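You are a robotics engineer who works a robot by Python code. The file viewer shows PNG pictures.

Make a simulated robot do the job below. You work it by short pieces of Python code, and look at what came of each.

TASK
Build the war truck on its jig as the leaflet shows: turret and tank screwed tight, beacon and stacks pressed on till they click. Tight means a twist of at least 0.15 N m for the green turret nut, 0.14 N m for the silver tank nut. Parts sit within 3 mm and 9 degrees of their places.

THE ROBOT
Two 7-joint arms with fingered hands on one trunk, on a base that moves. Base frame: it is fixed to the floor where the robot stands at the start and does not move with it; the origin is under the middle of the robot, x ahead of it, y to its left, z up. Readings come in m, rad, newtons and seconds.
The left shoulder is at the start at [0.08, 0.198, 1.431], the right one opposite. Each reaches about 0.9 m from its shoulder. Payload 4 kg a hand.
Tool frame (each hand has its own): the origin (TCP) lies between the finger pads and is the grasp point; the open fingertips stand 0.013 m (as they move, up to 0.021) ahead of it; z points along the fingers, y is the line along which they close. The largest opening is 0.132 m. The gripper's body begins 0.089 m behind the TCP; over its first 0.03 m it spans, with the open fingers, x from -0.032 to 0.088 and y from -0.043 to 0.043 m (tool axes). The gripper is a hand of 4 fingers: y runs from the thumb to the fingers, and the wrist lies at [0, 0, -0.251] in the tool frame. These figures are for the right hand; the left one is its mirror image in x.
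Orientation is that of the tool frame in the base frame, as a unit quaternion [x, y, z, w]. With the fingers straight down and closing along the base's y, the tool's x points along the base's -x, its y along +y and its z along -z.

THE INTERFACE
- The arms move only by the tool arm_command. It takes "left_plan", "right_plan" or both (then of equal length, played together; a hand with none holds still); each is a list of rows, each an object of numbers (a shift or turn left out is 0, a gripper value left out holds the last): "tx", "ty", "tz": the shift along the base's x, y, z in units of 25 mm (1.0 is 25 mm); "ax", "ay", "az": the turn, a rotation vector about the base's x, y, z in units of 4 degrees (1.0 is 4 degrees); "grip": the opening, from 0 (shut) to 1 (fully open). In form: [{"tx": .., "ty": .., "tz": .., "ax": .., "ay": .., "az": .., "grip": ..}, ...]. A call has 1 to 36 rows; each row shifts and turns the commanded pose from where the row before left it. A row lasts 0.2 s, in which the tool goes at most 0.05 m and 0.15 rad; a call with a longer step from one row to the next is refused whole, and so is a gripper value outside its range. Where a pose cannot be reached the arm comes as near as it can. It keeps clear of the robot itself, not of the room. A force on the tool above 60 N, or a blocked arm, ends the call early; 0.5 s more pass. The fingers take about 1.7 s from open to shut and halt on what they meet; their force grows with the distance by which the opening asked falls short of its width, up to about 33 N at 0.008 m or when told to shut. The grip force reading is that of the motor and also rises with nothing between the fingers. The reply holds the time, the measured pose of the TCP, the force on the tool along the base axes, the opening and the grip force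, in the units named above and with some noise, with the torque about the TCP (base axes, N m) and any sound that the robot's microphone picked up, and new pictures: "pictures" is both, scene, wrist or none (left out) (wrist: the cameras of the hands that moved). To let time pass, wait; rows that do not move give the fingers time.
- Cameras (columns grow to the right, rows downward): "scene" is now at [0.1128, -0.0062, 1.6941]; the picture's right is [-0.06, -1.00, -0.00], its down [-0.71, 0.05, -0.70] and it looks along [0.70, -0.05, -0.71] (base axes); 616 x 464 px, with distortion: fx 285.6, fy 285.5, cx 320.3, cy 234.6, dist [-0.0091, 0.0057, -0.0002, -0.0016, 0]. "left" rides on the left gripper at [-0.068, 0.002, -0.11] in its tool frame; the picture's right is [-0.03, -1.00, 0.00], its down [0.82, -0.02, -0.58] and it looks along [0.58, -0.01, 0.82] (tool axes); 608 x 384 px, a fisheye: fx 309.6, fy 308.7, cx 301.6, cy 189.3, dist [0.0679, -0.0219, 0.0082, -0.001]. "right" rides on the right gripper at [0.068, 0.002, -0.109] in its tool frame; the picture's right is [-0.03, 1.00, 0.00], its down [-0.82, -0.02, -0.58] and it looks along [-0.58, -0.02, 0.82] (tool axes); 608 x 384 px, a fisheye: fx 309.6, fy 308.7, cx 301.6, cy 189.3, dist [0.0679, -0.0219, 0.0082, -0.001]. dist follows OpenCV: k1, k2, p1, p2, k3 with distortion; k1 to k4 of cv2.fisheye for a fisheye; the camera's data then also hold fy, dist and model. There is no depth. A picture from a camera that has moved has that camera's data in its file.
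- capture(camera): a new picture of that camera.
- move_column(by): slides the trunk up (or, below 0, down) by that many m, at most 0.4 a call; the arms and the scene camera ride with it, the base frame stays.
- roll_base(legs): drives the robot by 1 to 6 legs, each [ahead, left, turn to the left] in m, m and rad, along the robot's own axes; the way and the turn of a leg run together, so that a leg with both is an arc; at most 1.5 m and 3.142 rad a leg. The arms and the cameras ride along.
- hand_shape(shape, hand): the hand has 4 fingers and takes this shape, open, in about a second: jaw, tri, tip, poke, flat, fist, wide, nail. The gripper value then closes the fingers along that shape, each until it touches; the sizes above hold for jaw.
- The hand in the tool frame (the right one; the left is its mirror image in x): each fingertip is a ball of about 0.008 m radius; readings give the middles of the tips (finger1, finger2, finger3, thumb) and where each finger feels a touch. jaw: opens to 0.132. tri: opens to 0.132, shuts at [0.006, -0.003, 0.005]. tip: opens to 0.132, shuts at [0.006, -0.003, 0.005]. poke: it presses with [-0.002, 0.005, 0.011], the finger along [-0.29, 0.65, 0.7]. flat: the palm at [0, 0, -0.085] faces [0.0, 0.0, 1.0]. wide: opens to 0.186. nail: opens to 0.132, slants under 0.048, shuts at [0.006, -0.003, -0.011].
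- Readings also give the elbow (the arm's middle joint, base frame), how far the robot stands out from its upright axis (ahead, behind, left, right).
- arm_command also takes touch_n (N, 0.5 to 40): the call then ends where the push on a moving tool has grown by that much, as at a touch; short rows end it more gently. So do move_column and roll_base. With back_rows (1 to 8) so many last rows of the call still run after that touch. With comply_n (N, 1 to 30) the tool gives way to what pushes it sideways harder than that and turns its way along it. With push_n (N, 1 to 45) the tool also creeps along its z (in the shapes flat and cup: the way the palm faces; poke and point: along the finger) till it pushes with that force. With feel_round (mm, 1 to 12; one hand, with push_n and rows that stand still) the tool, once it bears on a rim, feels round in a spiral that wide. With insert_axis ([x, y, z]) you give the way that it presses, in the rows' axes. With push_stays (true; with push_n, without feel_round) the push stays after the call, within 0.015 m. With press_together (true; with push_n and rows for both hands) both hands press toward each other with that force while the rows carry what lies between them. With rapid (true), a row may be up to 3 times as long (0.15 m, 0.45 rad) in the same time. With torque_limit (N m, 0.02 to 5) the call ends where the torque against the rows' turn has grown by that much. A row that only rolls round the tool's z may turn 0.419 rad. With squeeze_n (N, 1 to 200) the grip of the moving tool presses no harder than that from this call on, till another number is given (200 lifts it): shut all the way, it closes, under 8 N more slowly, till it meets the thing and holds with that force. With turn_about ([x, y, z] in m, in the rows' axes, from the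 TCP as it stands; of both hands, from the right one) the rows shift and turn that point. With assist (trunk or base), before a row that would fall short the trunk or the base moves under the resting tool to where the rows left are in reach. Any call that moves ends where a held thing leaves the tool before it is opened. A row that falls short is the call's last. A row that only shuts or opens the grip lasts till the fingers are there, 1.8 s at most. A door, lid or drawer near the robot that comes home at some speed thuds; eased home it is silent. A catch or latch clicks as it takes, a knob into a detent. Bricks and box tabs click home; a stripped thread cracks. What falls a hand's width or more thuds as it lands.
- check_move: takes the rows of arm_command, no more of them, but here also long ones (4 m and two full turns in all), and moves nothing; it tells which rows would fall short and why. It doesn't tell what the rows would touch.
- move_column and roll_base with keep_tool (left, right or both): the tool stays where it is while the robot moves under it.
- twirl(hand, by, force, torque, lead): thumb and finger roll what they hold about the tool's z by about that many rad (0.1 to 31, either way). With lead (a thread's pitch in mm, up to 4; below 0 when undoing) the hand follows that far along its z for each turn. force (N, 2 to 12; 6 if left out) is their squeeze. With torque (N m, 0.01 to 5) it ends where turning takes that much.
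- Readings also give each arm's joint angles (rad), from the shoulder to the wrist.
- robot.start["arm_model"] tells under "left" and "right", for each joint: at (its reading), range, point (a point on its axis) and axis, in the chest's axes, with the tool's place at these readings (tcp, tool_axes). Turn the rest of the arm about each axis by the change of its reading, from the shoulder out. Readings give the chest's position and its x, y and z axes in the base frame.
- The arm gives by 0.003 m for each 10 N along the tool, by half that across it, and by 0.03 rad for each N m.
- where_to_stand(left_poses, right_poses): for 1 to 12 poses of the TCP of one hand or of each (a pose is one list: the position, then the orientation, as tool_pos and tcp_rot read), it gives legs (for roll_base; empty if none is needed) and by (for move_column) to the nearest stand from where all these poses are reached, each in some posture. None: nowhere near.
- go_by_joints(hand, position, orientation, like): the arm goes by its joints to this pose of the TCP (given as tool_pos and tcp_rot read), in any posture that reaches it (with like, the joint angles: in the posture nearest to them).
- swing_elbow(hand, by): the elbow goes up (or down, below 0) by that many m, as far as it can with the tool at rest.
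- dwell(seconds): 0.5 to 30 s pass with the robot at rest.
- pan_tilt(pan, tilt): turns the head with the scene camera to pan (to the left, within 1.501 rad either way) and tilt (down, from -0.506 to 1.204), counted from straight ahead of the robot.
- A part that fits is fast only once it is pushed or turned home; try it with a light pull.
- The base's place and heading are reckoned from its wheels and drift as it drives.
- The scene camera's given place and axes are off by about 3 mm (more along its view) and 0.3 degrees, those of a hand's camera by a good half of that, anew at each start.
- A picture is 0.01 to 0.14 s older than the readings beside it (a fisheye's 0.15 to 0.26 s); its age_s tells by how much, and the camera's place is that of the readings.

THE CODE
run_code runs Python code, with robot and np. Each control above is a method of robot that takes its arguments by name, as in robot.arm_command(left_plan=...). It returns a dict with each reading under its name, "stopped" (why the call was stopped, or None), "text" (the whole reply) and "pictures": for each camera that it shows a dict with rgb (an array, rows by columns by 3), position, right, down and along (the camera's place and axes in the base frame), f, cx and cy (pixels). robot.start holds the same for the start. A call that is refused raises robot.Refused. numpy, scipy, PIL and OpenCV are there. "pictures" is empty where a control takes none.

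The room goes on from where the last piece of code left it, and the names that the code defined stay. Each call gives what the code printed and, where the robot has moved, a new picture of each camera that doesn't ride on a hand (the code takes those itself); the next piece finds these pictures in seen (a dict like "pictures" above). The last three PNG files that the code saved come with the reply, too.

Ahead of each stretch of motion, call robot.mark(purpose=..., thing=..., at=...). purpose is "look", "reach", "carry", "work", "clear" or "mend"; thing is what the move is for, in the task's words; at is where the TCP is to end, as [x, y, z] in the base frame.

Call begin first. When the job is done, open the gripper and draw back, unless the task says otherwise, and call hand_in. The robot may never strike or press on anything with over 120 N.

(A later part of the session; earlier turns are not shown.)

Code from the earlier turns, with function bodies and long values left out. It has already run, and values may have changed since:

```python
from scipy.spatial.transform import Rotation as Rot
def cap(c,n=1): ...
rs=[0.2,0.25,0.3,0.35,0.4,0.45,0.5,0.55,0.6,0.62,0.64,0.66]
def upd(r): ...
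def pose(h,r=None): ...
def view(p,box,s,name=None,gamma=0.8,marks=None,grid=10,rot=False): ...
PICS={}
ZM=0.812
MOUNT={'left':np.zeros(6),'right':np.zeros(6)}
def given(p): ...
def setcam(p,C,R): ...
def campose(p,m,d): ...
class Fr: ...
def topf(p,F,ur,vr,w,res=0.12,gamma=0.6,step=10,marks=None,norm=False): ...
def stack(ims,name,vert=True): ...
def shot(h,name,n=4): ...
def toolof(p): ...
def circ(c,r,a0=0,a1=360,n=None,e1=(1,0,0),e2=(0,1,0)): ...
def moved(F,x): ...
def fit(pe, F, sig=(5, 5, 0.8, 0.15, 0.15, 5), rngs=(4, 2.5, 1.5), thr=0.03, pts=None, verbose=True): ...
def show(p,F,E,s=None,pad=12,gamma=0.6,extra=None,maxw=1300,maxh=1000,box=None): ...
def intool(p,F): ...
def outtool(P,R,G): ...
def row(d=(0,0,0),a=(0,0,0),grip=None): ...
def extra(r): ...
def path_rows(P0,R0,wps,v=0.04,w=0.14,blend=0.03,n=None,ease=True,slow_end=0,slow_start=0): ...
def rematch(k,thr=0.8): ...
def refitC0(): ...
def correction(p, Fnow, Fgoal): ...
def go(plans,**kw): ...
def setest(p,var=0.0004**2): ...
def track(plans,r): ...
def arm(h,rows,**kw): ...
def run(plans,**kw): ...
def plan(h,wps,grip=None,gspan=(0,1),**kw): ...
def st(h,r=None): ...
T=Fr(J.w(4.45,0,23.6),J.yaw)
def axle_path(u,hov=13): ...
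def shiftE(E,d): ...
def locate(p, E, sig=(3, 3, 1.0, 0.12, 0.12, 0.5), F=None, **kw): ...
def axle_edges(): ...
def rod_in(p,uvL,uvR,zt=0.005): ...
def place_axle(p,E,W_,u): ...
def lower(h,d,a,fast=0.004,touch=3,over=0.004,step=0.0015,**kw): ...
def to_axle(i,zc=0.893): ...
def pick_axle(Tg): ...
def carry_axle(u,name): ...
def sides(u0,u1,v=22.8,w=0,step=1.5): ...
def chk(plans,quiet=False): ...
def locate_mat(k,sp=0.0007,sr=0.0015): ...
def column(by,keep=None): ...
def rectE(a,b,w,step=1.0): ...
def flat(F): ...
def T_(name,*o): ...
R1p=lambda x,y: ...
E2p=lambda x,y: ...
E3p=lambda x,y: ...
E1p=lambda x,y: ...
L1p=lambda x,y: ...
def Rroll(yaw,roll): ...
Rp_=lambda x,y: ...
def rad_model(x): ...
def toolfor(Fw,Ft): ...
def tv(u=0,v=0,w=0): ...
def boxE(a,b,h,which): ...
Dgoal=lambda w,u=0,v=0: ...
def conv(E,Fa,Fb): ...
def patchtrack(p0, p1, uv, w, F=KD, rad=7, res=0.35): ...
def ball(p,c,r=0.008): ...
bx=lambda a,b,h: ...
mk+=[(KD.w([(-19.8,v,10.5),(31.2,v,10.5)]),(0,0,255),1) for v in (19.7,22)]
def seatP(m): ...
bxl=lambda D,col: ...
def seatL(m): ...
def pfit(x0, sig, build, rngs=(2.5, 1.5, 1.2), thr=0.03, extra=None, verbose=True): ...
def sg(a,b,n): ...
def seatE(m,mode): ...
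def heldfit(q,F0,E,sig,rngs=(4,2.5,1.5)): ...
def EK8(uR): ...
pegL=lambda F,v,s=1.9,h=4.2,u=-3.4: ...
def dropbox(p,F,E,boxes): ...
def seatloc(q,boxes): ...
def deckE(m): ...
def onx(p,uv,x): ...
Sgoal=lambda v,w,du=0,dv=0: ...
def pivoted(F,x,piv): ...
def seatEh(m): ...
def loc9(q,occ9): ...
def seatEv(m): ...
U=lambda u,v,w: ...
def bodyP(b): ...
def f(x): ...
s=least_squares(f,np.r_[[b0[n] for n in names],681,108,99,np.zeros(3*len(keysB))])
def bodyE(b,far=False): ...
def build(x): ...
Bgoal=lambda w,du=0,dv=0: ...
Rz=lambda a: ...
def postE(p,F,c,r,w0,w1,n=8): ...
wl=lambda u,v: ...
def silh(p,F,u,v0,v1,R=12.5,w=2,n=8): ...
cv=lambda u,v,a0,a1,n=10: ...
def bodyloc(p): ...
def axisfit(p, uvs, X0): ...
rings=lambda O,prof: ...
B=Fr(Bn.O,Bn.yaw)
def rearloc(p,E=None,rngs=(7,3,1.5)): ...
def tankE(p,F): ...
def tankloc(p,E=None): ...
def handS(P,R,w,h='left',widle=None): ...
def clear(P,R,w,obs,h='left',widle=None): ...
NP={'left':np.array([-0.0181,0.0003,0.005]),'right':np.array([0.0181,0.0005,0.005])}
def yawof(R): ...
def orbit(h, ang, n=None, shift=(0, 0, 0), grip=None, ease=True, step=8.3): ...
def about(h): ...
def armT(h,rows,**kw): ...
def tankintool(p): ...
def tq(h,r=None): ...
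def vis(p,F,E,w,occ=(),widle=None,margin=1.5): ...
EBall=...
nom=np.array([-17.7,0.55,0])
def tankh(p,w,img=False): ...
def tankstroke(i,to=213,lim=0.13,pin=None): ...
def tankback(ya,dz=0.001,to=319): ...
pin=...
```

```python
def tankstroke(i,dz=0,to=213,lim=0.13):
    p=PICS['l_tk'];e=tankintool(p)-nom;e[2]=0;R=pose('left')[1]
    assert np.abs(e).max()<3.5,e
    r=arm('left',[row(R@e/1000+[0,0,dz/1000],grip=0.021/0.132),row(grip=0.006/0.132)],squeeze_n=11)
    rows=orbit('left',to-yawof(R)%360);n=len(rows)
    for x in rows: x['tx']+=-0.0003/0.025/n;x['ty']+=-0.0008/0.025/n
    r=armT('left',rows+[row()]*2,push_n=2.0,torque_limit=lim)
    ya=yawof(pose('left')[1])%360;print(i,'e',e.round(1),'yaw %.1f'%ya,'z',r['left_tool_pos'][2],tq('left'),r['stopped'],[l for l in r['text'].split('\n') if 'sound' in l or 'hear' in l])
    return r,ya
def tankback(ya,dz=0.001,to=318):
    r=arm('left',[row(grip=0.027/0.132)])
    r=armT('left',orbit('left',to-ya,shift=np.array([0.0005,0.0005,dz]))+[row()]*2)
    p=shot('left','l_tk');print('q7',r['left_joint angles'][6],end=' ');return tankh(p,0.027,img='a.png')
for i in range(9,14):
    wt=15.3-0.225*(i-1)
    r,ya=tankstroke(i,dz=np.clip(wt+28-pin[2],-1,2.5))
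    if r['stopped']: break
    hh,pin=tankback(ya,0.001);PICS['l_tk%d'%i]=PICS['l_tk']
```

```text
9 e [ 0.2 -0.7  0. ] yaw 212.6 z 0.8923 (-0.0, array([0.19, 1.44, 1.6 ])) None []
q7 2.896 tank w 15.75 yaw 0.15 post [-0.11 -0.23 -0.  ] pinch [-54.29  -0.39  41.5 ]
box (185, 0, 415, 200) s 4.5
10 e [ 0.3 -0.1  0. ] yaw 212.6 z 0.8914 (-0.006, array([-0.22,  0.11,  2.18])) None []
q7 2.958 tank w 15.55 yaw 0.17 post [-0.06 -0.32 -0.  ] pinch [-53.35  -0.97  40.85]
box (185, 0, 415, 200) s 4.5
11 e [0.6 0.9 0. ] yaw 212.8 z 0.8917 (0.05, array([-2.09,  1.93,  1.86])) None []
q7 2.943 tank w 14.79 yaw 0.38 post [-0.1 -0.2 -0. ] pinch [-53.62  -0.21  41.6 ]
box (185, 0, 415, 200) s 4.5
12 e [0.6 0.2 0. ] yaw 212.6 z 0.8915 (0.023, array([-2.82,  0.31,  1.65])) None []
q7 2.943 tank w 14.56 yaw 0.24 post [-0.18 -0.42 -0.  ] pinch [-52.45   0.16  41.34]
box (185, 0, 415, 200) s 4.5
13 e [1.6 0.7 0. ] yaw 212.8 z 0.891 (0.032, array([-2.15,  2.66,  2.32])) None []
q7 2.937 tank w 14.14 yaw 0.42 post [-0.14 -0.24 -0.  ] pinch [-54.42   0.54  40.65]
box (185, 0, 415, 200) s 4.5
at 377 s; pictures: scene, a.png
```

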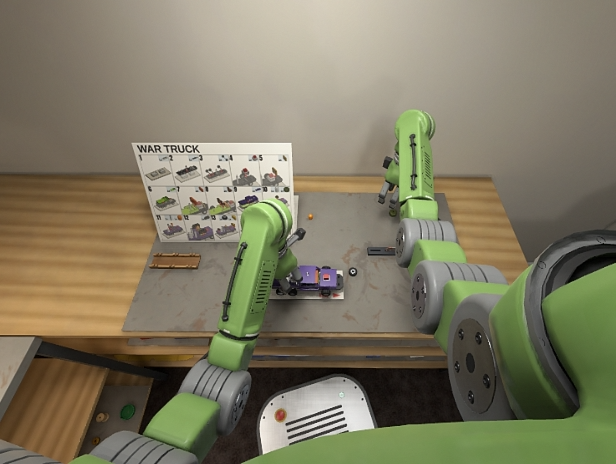

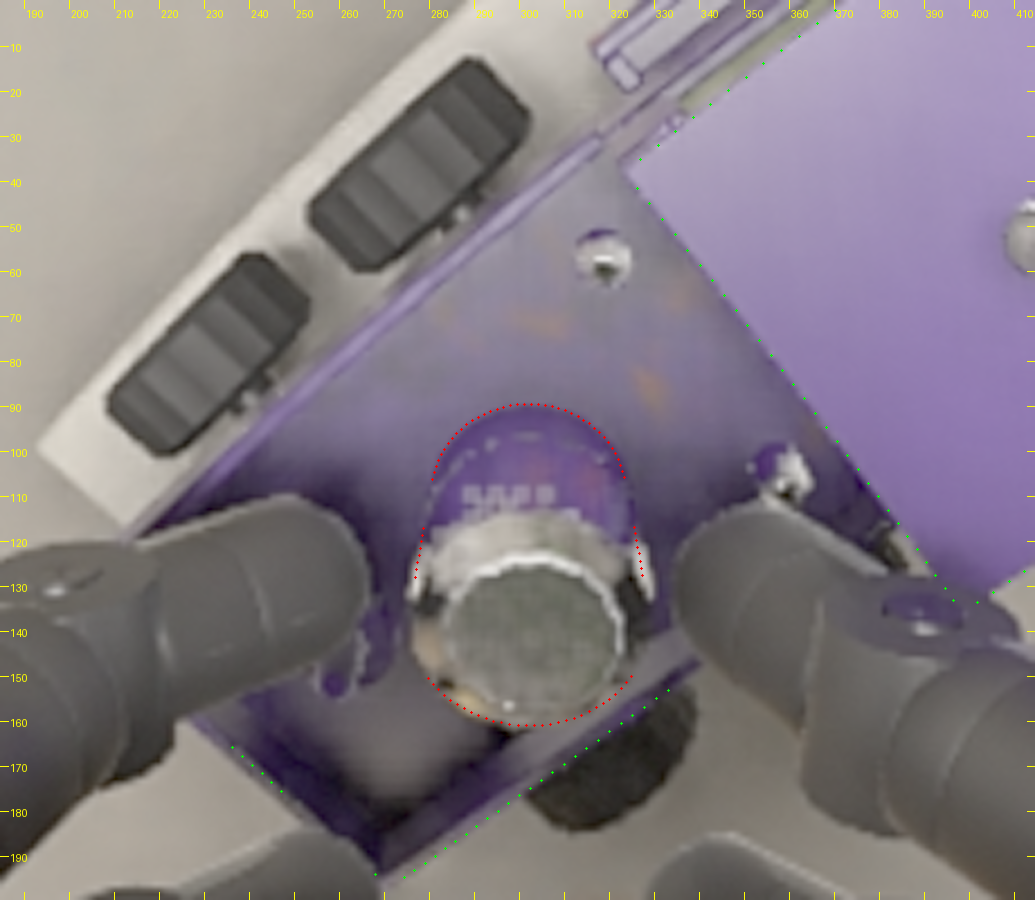

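```python
def tankstroke(i,dz=0,to=213,lim=0.09,step=6):
    p=PICS['l_tk'];e=tankintool(p)-nom;e[2]=0;R=pose('left')[1]
    assert np.abs(e).max()<3.5,e
    r=arm('left',[row(R@e/1000+[0,0,dz/1000],grip=0.021/0.132),row(grip=0.006/0.132)],squeeze_n=11)
    rows=orbit('left',to-yawof(R)%360,step=step);n=len(rows)
    for x in rows: x['tx']+=-0.0008/0.025/n;x['ty']+=-0.0003/0.025/n
    r=armT('left',rows+[row()]*2,push_n=2.0,torque_limit=lim)
    ya=yawof(pose('left')[1])%360;print(i,'e',e.round(1),'yaw %.1f'%ya,'z',r['left_tool_pos'][2],tq('left'),r['left_moment'],r['stopped'],[l for l in r['text'].split('\n') if 'sound' in l or 'hear' in l])
    return r,ya
for i in range(14,19):
    wt=15.3-0.225*(i-1)
    r,ya=tankstroke(i,dz=np.clip(wt+28-pin[2],-1,2.5))
    if r['stopped'] or abs(tq('left')[0])>0.07: break
    hh,pin=tankback(ya,0.001);PICS['l_tk%d'%i]=PICS['l_tk']
    if abs(np.degrees(Rot.from_matrix(toolof(PICS['l_tk'])[1]@pose('left')[1].T).as_rotvec()[2]))>4: print('truck turned');break
p=shot('left','l_t11');tankh(p,0.015,'b.png')
```

```text
14 e [ 0.7 -0.9  0. ] yaw 212.8 z 0.8906 (0.05, array([-1.42,  1.06,  1.84])) [0.02, 0.05, 0.02] None []
q7 2.904 tank w 13.83 yaw 0.66 post [-0.01 -0.19 -0.  ] pinch [-54.91   0.06  39.71]
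box (185, 0, 415, 200) s 4.5
15 e [ 0.2 -1.1  0. ] yaw 213.0 z 0.8907 (0.1, array([-5.24, -0.18,  2.47])) [-0.02, 0.12, 0.05] None []
tank w 13.62 yaw 1.20 post [ 0.16  1.06 -0.  ] pinch [-52.69  -3.67  40.32]
box (185, 0, 415, 200) s 4.5
at 394 s; pictures: scene, a.png, b.png
```

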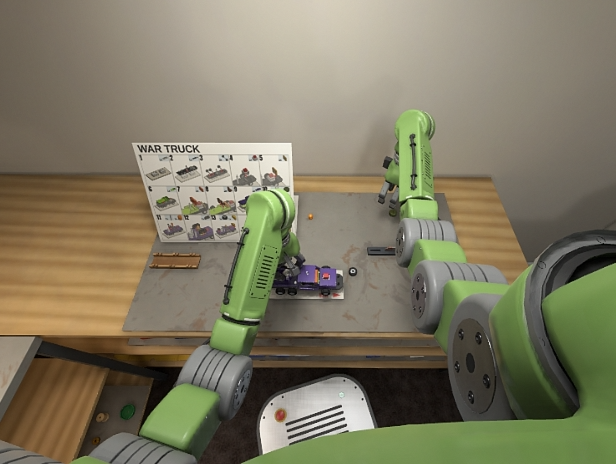

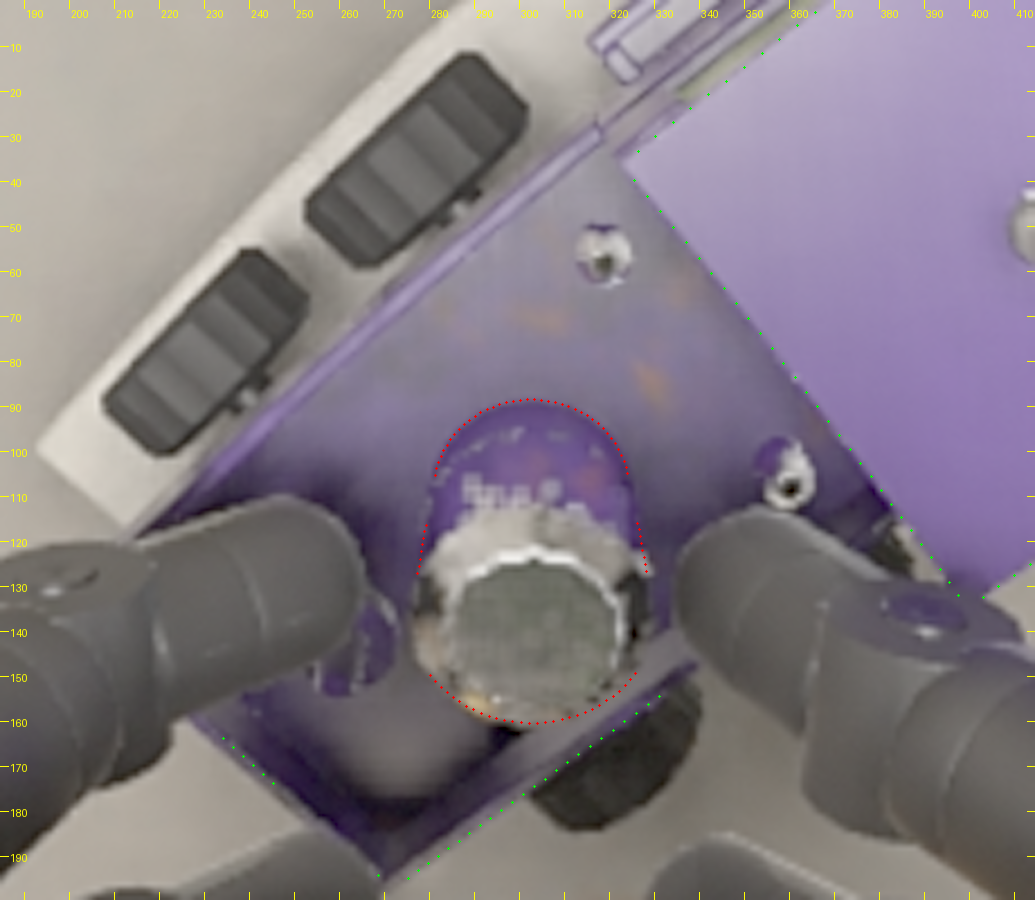

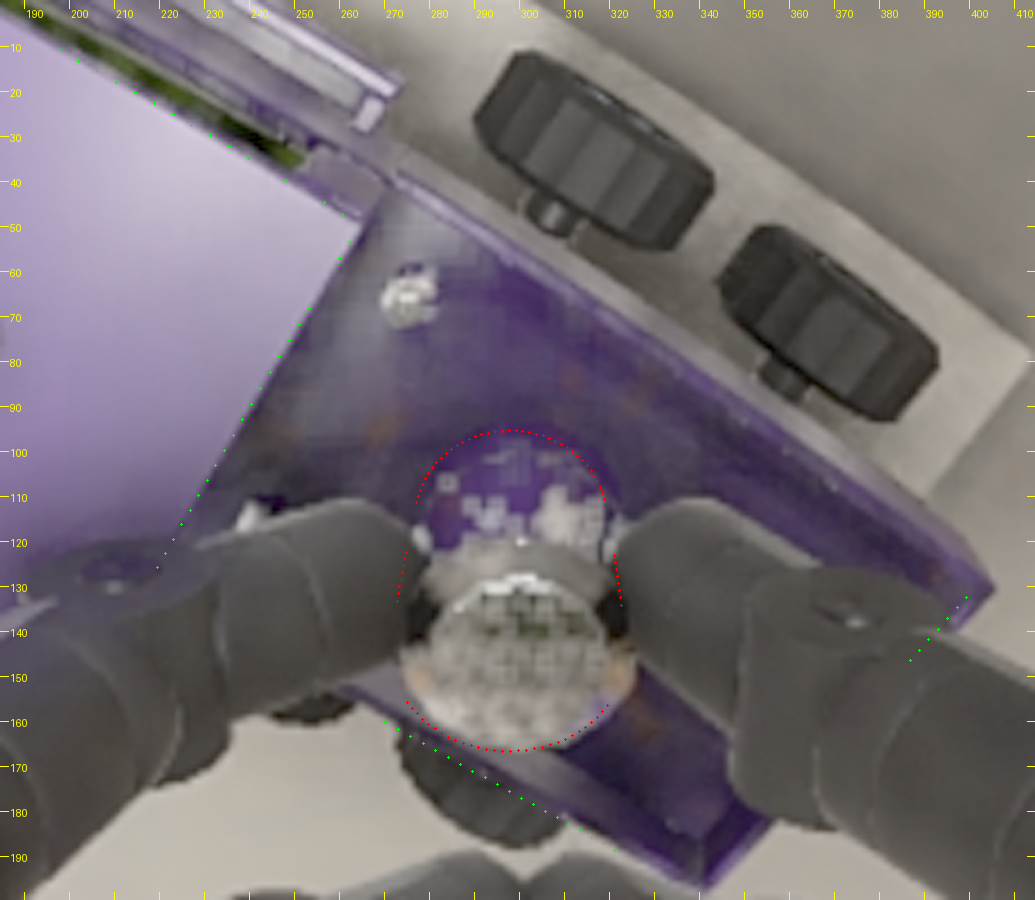

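```python
r=arm('left',[row(grip=0.02/0.132),row(grip=0.028/0.132),row()]);st('left')
p=shot('left','l_t12');hh,pin=tankh(p,0.028,'b.png');print(tankintool(p))
sh=T.R@(np.array([-54.1,0,pin[2]+0.8])-pin)/1000;print(sh)
ya=yawof(pose('left')[1])%360
r=armT('left',orbit('left',305-ya,shift=sh)+[row()]*2);st('left')
p=shot('left','l_tk');PICS['l_t13']=p;hh,pin=tankh(p,0.028,'a.png');print(tankintool(p))
```

```text
t 396.6 left [ 0.6309 -0.059   0.8913] est [ 0.6301 -0.0598  0.891 ] yaw -147.1 F [-1.7, 3.9, 1.4] M [-0.13, 0.0, -0.05] w 0.0287 gf 0.2 ['stops so far: 1'] [('left_touch', [[-0.0218, 0.0363, 0.0003], None, None, None])]
tank w 16.26 yaw 1.16 post [-0.08  0.57 -0.  ] pinch [-55.37  -2.06  40.1 ]
box (185, 0, 415, 200) s 4.5
[-17.3098   1.4984  32.4946]
[ 0.0021 -0.0012  0.0008]
t 399.9 left [ 0.6089 -0.0559  0.8917] est [ 0.6089 -0.0559  0.8917] yaw -54.8 F [-0.2, -0.2, -0.5] M [-0.01, 0.01, -0.02] w 0.0286 gf 0.1 ['stops so far: 1'] []
tank w 13.81 yaw 0.53 post [-0.21 -0.1  -0.  ] pinch [-52.75   0.91  40.22]
box (185, 0, 415, 200) s 4.5
[-15.5149   0.1892  32.497 ]
at 400 s; pictures: scene, b.png, a.png
```

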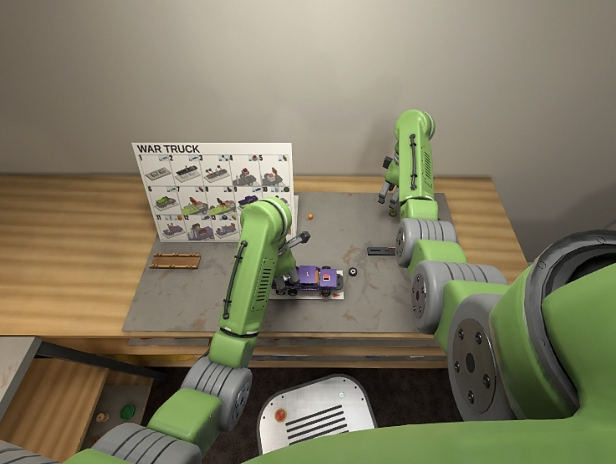

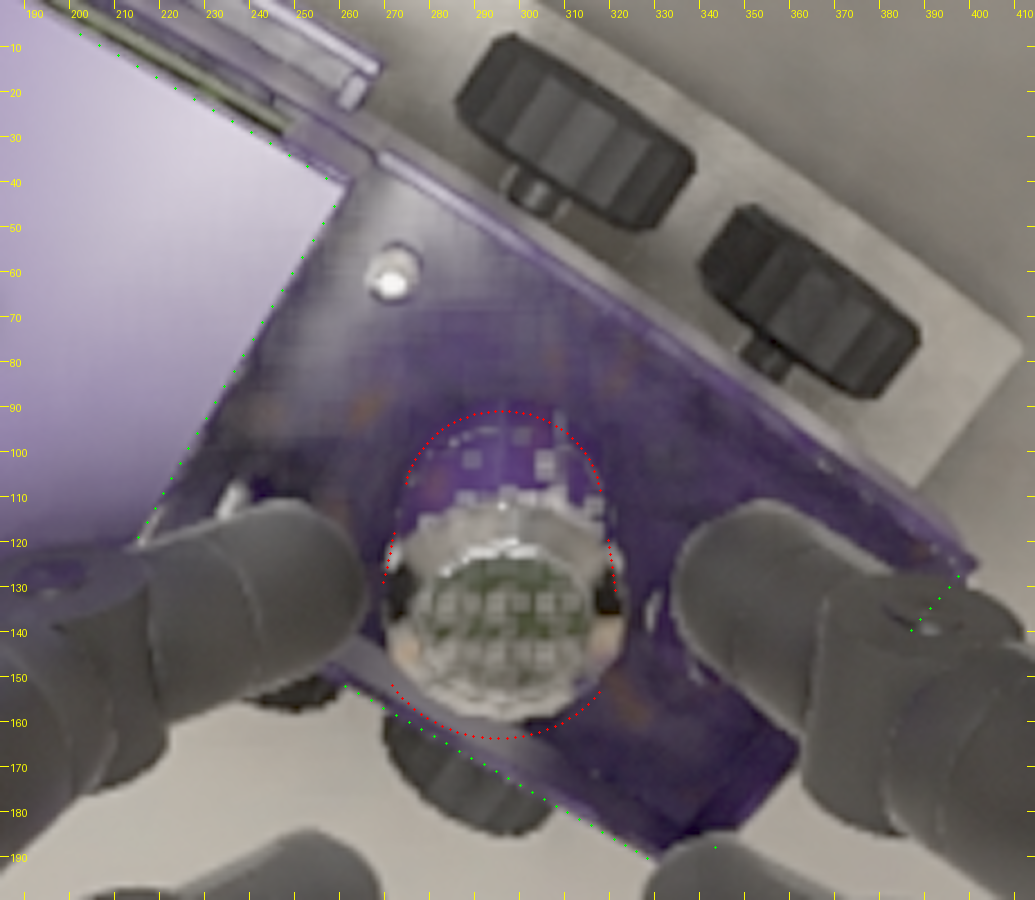

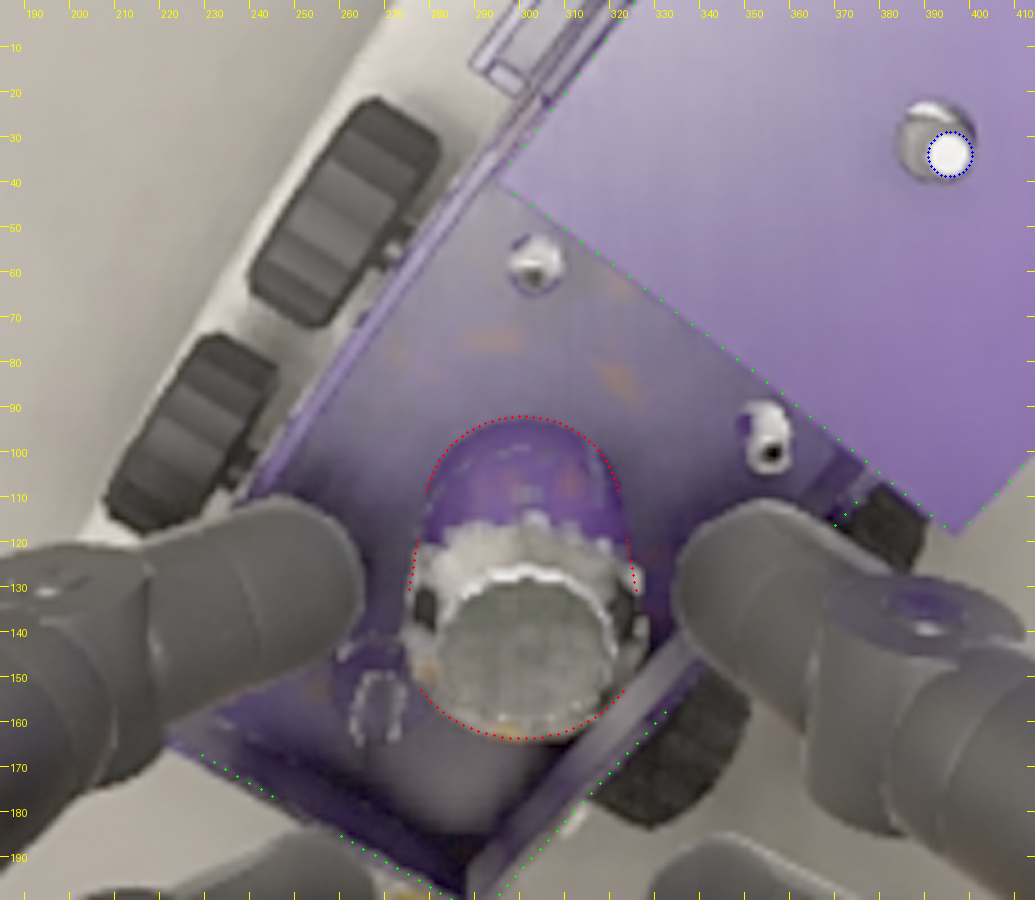

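```python
nom=np.array([-18.3,0.55,0])
p=PICS['l_tk'];e=tankintool(p)-nom;e[2]=0;R=pose('left')[1];print(e)
r=arm('left',[row(R@e/1000*0.8,grip=0.024/0.132),row(R@e/1000*0.2),row(grip=0.004/0.132)],squeeze_n=14);st('left')
p=shot('left','l_t14');print(tankintool(p))
r=armT('left',orbit('left',-75,step=4)+[row()]*2,push_n=2.0,torque_limit=0.12);st('left');print(tq('left'))
p=shot('left','l_t15');print(tankintool(p));tankh(p,0.014,'a.png')
```

```text
[ 2.7851 -0.3608  0.    ]
t 401.0 left [ 0.6046 -0.0546  0.8911] est [ 0.6058 -0.0542  0.8914] yaw -54.9 F [-0.9, -0.6, -0.2] M [0.0, 0.0, -0.04] w 0.02 gf 14.3 ['stops so far: 1'] [('left_touch', [[-0.0175, 0.01, 0.0039], None, None, [-0.0183, -0.012, 0.0033]])]
[-17.7573   0.2205  32.4905]
t 402.7 left [ 0.6113 -0.051   0.8895] est [ 0.6113 -0.051   0.8895] yaw -69.1 F [-0.5, -1.6, 0.2] M [0.01, -0.02, 0.06] w 0.0196 gf 13.9 ['stops so far: 1', 'stopped in row 5 (left hand): the torque grew by the amount asked; the commanded pose is now the measured one'] [('left_touch', [[-0.0188, 0.0096, 0.0038], None, None, [-0.0184, -0.0108, 0.0036]])]
(0.079, array([-0.5, -1.6,  0.2]))
[-18.195   -0.1387  32.4815]
tank w 16.52 yaw 0.62 post [ 0.37  1.08 -0.  ] pinch [-54.47   0.52  42.1 ]
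box (185, 0, 415, 200) s 4.5
at 403 s; pictures: scene, a.png
```

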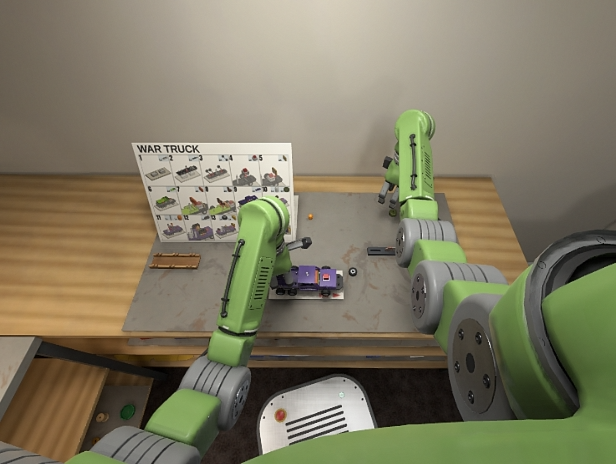

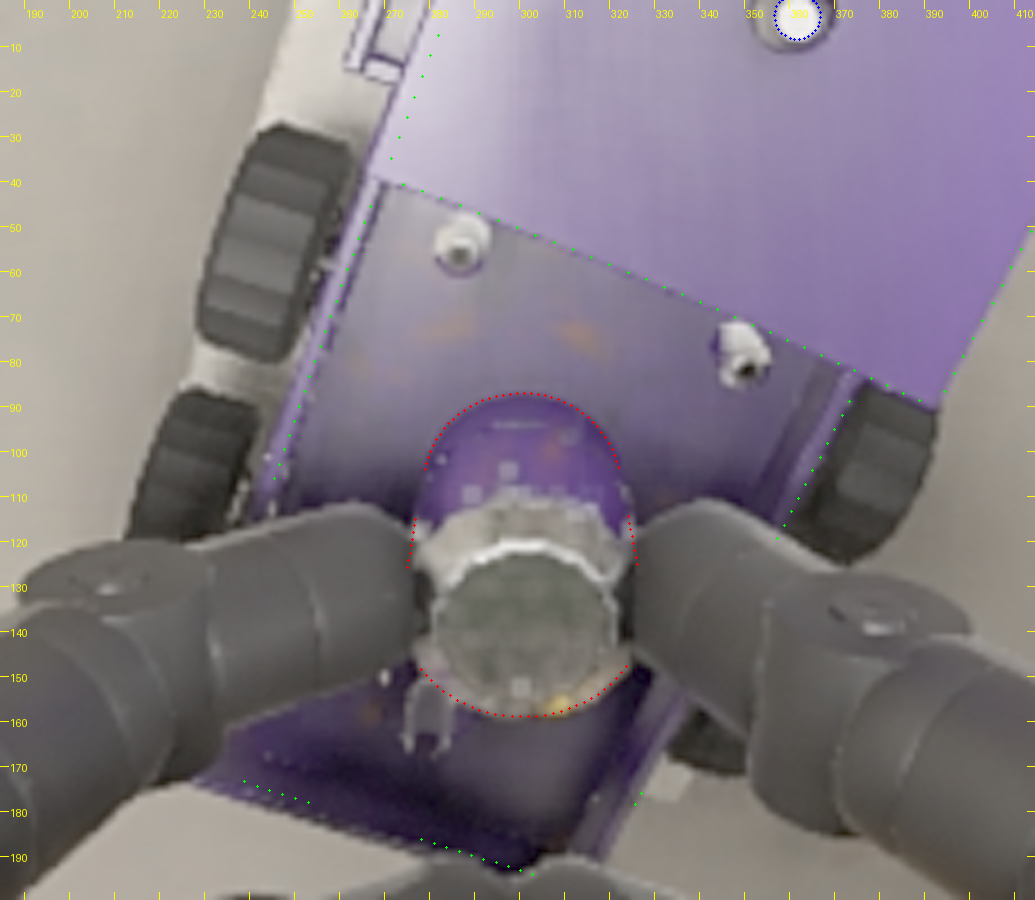

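```python
rs=[robot.capture(camera='left') for i in range(6)];print([(x['time'],x['left_moment'],x['left_wrist_force']) for x in rs])
s=cap('scene',4);print(s['position'])
mk=[(T.w([(-107.7,-43.6,-23.6),(98.8,-43.6,-23.6),(98.8,43.6,-23.6),(-107.7,43.6,-23.6),(-107.7,-43.6,-23.6)]),(255,0,0),1)]
view(s,(255,250,365,310),11,'a.png',0.8)
p=PICS['l_t15'];given(p);setcam(p,*campose(p,MOUNT['left'],np.zeros(6)))
view(p,(170,0,450,220),4.5,'b.png',0.6,marks=mk+[(T.w(circ((0,0,50),1.7)[:,:3]),(0,0,255),1),(B.w([(-23.8,-24.8,37.2),(-23.8,24.8,37.2)]),(0,255,0),1)])
```

```text
Traceback (most recent call last):
  File "code191", line 1, in <module>
    rs=[robot.capture(camera='left') for i in range(6)];print([(x['time'],x['left_moment'],x['left_wrist_force']) for x in rs])
                                                                ~^^^^^^^^
KeyError: 'time'
at 403 s; pictures: none, as the robot has not moved
```

```python
s=cap('scene',4);print(s['position'])
mk=[(T.w([(-107.7,-43.6,-23.6),(98.8,-43.6,-23.6),(98.8,43.6,-23.6),(-107.7,43.6,-23.6),(-107.7,-43.6,-23.6)]),(255,0,0),1)]
view(s,(255,250,365,310),11,'a.png',0.8)
p=PICS['l_t15'];setcam(p,*campose(p,MOUNT['left'],np.zeros(6)))
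view(p,(170,0,450,220),4.5,'b.png',0.6,marks=mk+[(T.w(circ((0,0,50),1.7)[:,:3]),(0,0,255),1),(B.w([(-23.8,-24.8,37.2),(-23.8,24.8,37.2)]),(0,255,0),1)])
view(PICS['r_j1'],(150,0,450,330),3,'c.png',0.6)
```

```text
[ 0.3012 -0.1704  1.584 ]
at 403 s; pictures: a.png, b.png, c.png
```

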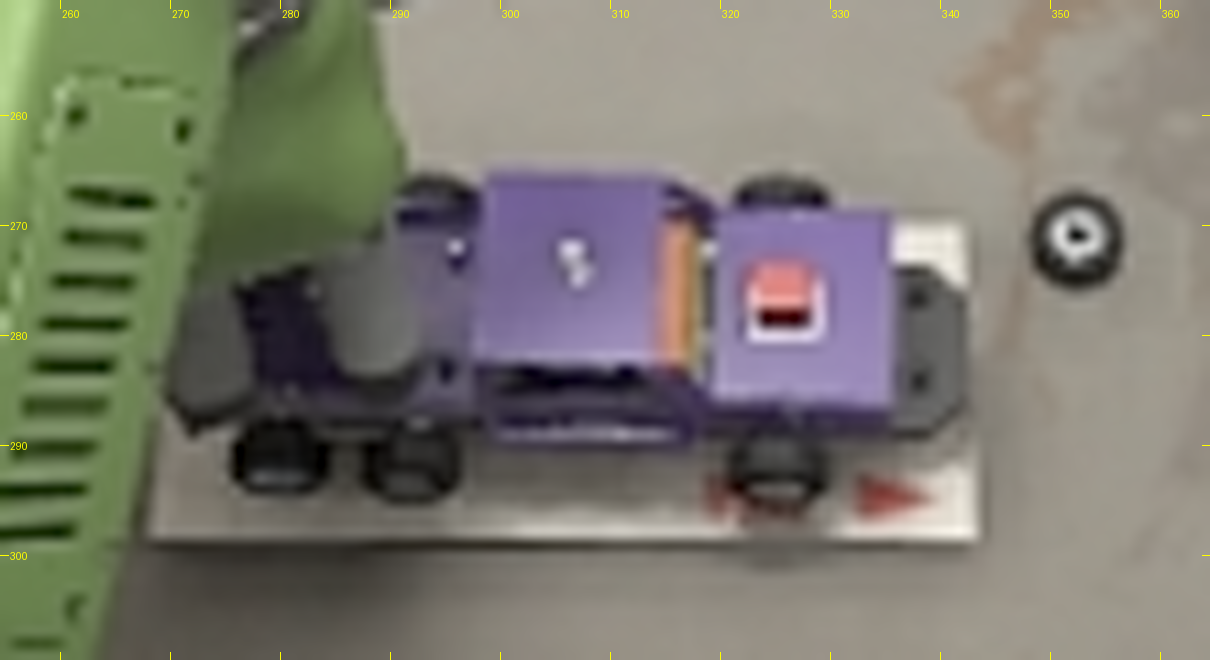

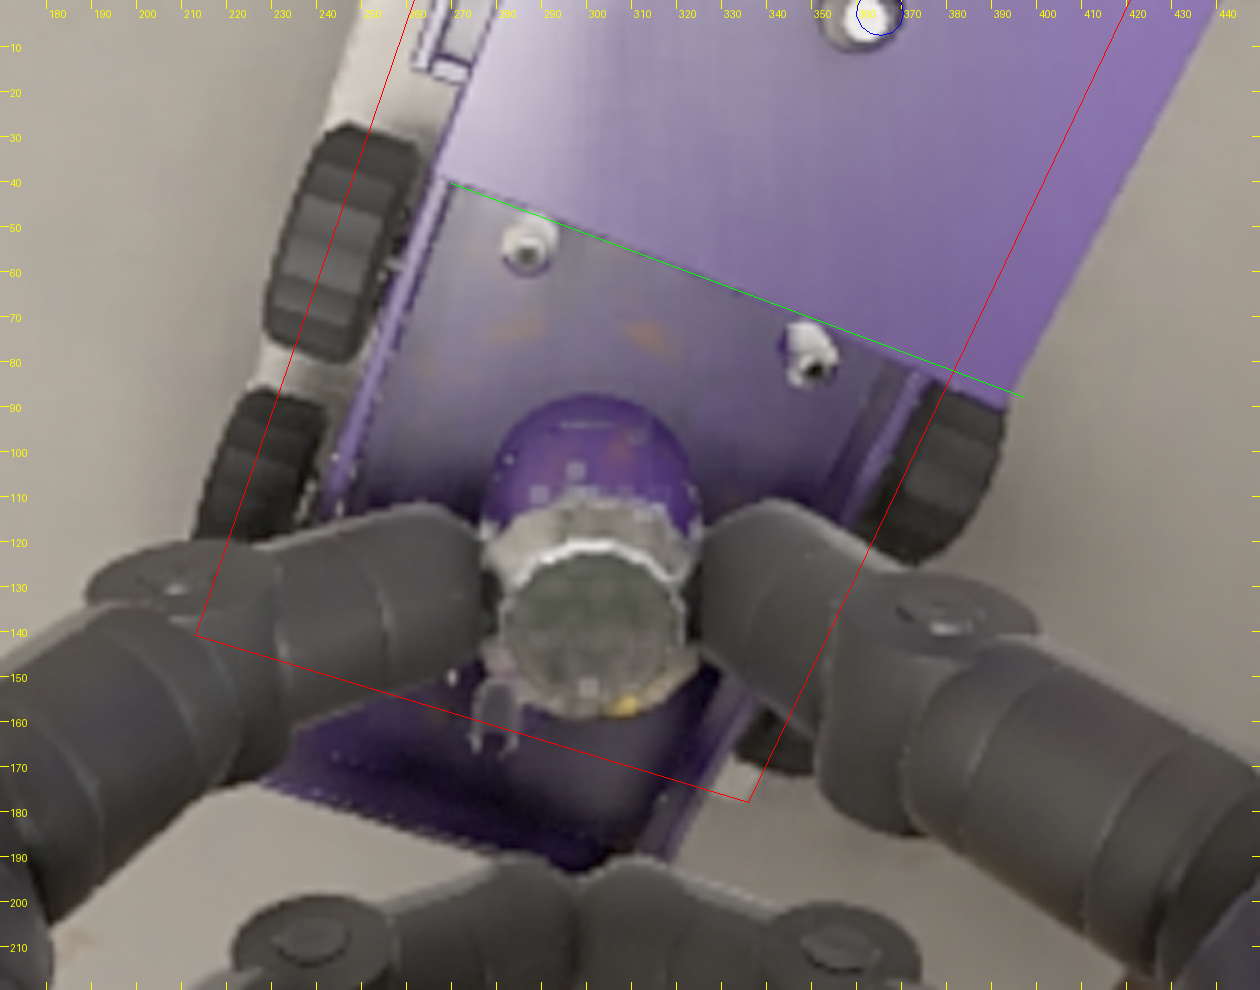

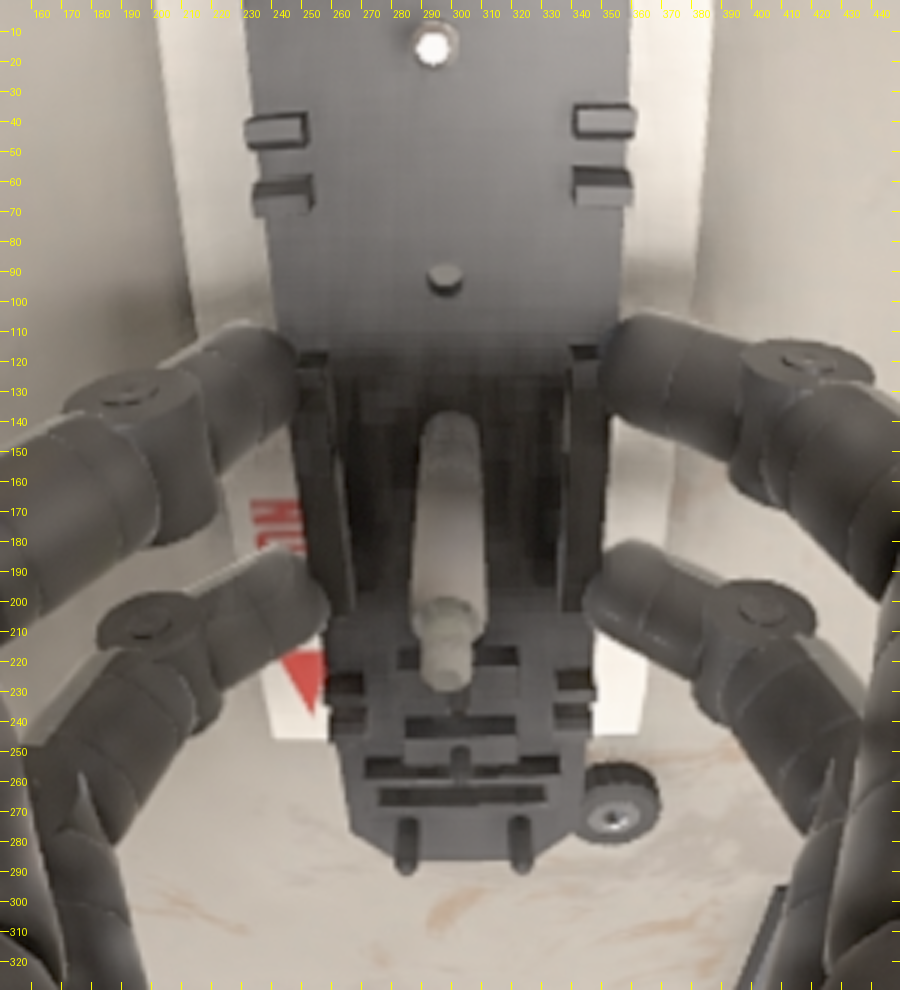

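```python
r=arm('left',[row(grip=0.0)],squeeze_n=22);st('left');print(tq('left'))
def tighten(h,ang,lim,step=1.5,push=2.0):
    y0=yawof(pose(h)[1]);n=int(np.ceil(ang/step))
    r=armT(h,[row(a=(0,0,-ang/n))]*n,push_n=push,torque_limit=lim)
    print('turned %.1f'%(((yawof(pose(h)[1])-y0)+180)%360-180),'M',r[h+'_moment'],'F',r[h+'_wrist_force'],'nut torque',tq(h)[0],r['stopped'],[l for l in r['text'].split('\n') if 'sound' in l or 'hear' in l or 'crack' in l]);return r
r=tighten('left',9,0.13)
p=shot('left','l_t16');print(tankintool(p))
```

```text
t 403.4 left [ 0.6113 -0.0511  0.8896] est [ 0.6113 -0.0511  0.8896] yaw -69.1 F [-0.3, -0.6, -0.3] M [-0.04, 0.02, 0.1] w 0.018 gf 22.1 ['stops so far: 1'] [('left_touch', [[-0.0188, 0.01, 0.0037], None, None, [-0.0191, -0.0114, 0.0036]])]
(0.122, array([-0.88, -1.01,  0.38]))
turned -9.0 M [-0.08, -0.01, 0.18] F [-0.3, -1.2, 2.5] nut torque 0.19 None []
[-17.8189   0.1684  32.4834]
at 406 s; pictures: scene
```

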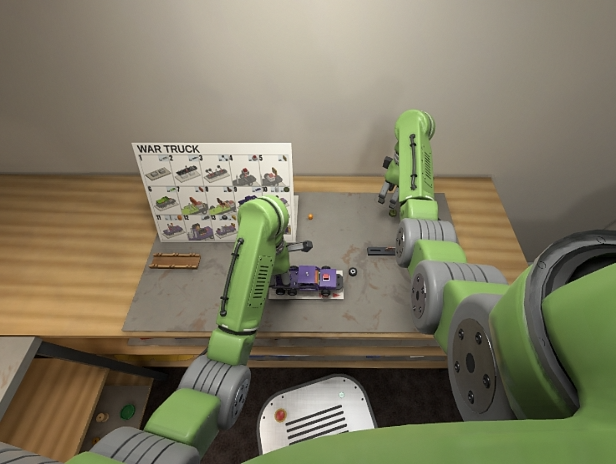

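```python
r=tighten('left',3,0.06,step=1.0)
L=[tq('left')[0]]
for i in range(2):
    r=upd(robot.dwell(seconds=0.5));L.append(tq('left')[0]);print(r['left_moment'],r['left_mean force'])
print(L)
p=shot('left','l_t17');print(tankintool(p));view(p,(170,0,450,220),4.5,'b.png',0.6)
```

```text
turned -2.9 M [-0.07, 0.04, 0.18] F [0.1, -1.6, 1.9] nut torque 0.183 None []
[-0.05, -0.04, 0.14] [0.07, -1.29, 2.34]
[-0.04, 0.05, 0.19] [-0.46, -1.59, 2.4]
[0.183, 0.143, 0.203]
[-17.7239   0.6013  32.4811]
at 408 s; pictures: scene, b.png
```

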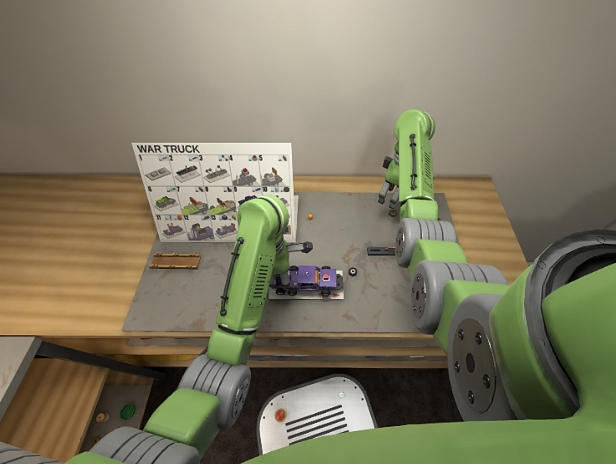

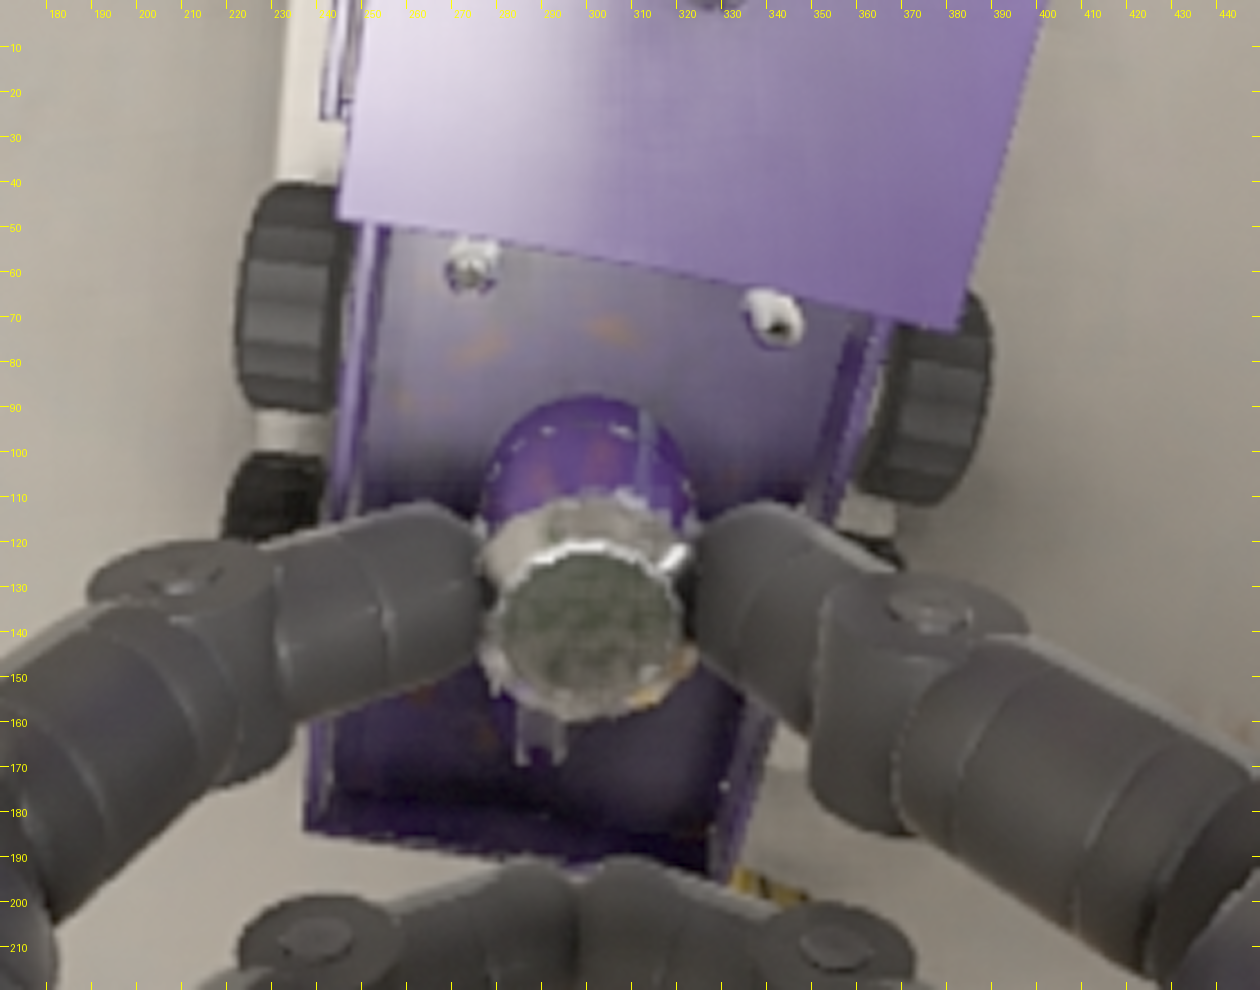

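```python
r=tighten('left',5,0.07,step=1.0)
L=[tq('left')[0]]
for i in range(2):
    r=upd(robot.dwell(seconds=0.5));L.append(tq('left')[0]);print(r['left_moment'],r['left_mean force'])
print(L,r['text'].split('stops so far')[1])
p=shot('left','l_t18');print(tankintool(p));view(p,(170,0,450,220),4.5,'b.png',0.6)
```

```text
turned -4.9 M [-0.05, 0.02, 0.15] F [-0.6, -1.8, 1.8] nut torque 0.164 None []
[-0.05, -0.01, 0.2] [-1.32, -1.59, 1.97]
[-0.06, 0.0, 0.15] [-1.9, -0.94, 1.7]
[0.164, 0.226, 0.186] : 1
[-17.9283   0.2271  32.4813]
at 410 s; pictures: scene, b.png
```

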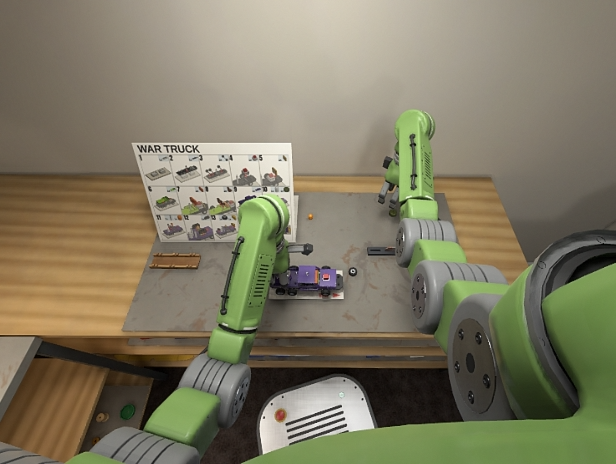

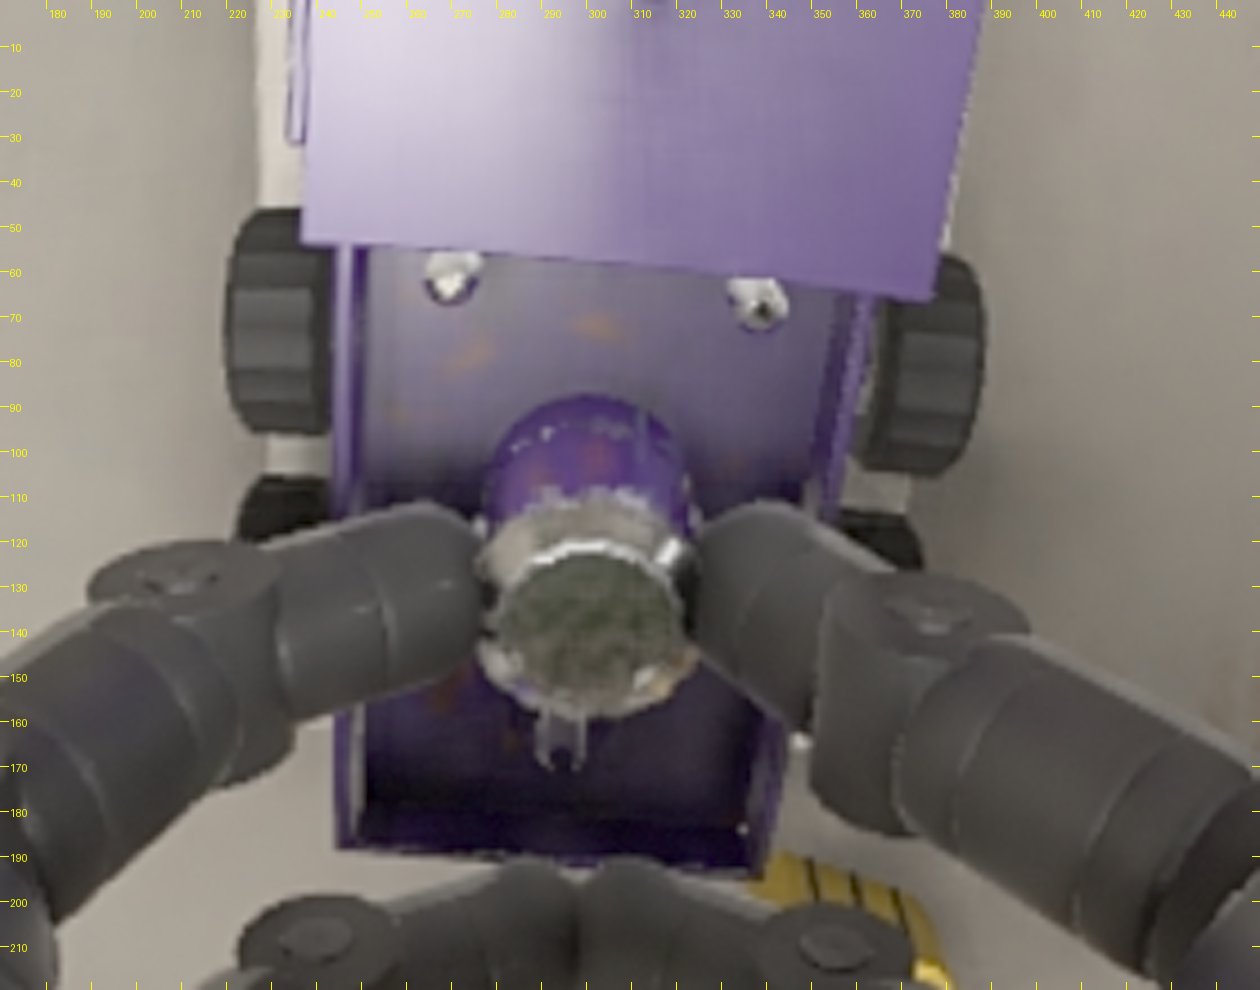

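```python
stack([view(PICS['r_s4'],(460,5,545,75),7,None,0.7),view(PICS['l_d3'],(258,275,343,345),7,None,0.6)],'a.png',False)
W=Fr((0.565,0.035,ZM),0)
stack([topf(PICS['r_s4'],W,(-35,35),(-35,35),11,res=0.12,gamma=0.7,step=5),topf(PICS['l_d3'],W,(-35,35),(-35,35),11,res=0.12,gamma=0.6,step=5)],'b.png',False)
```

```text
at 410 s; pictures: a.png, b.png
```

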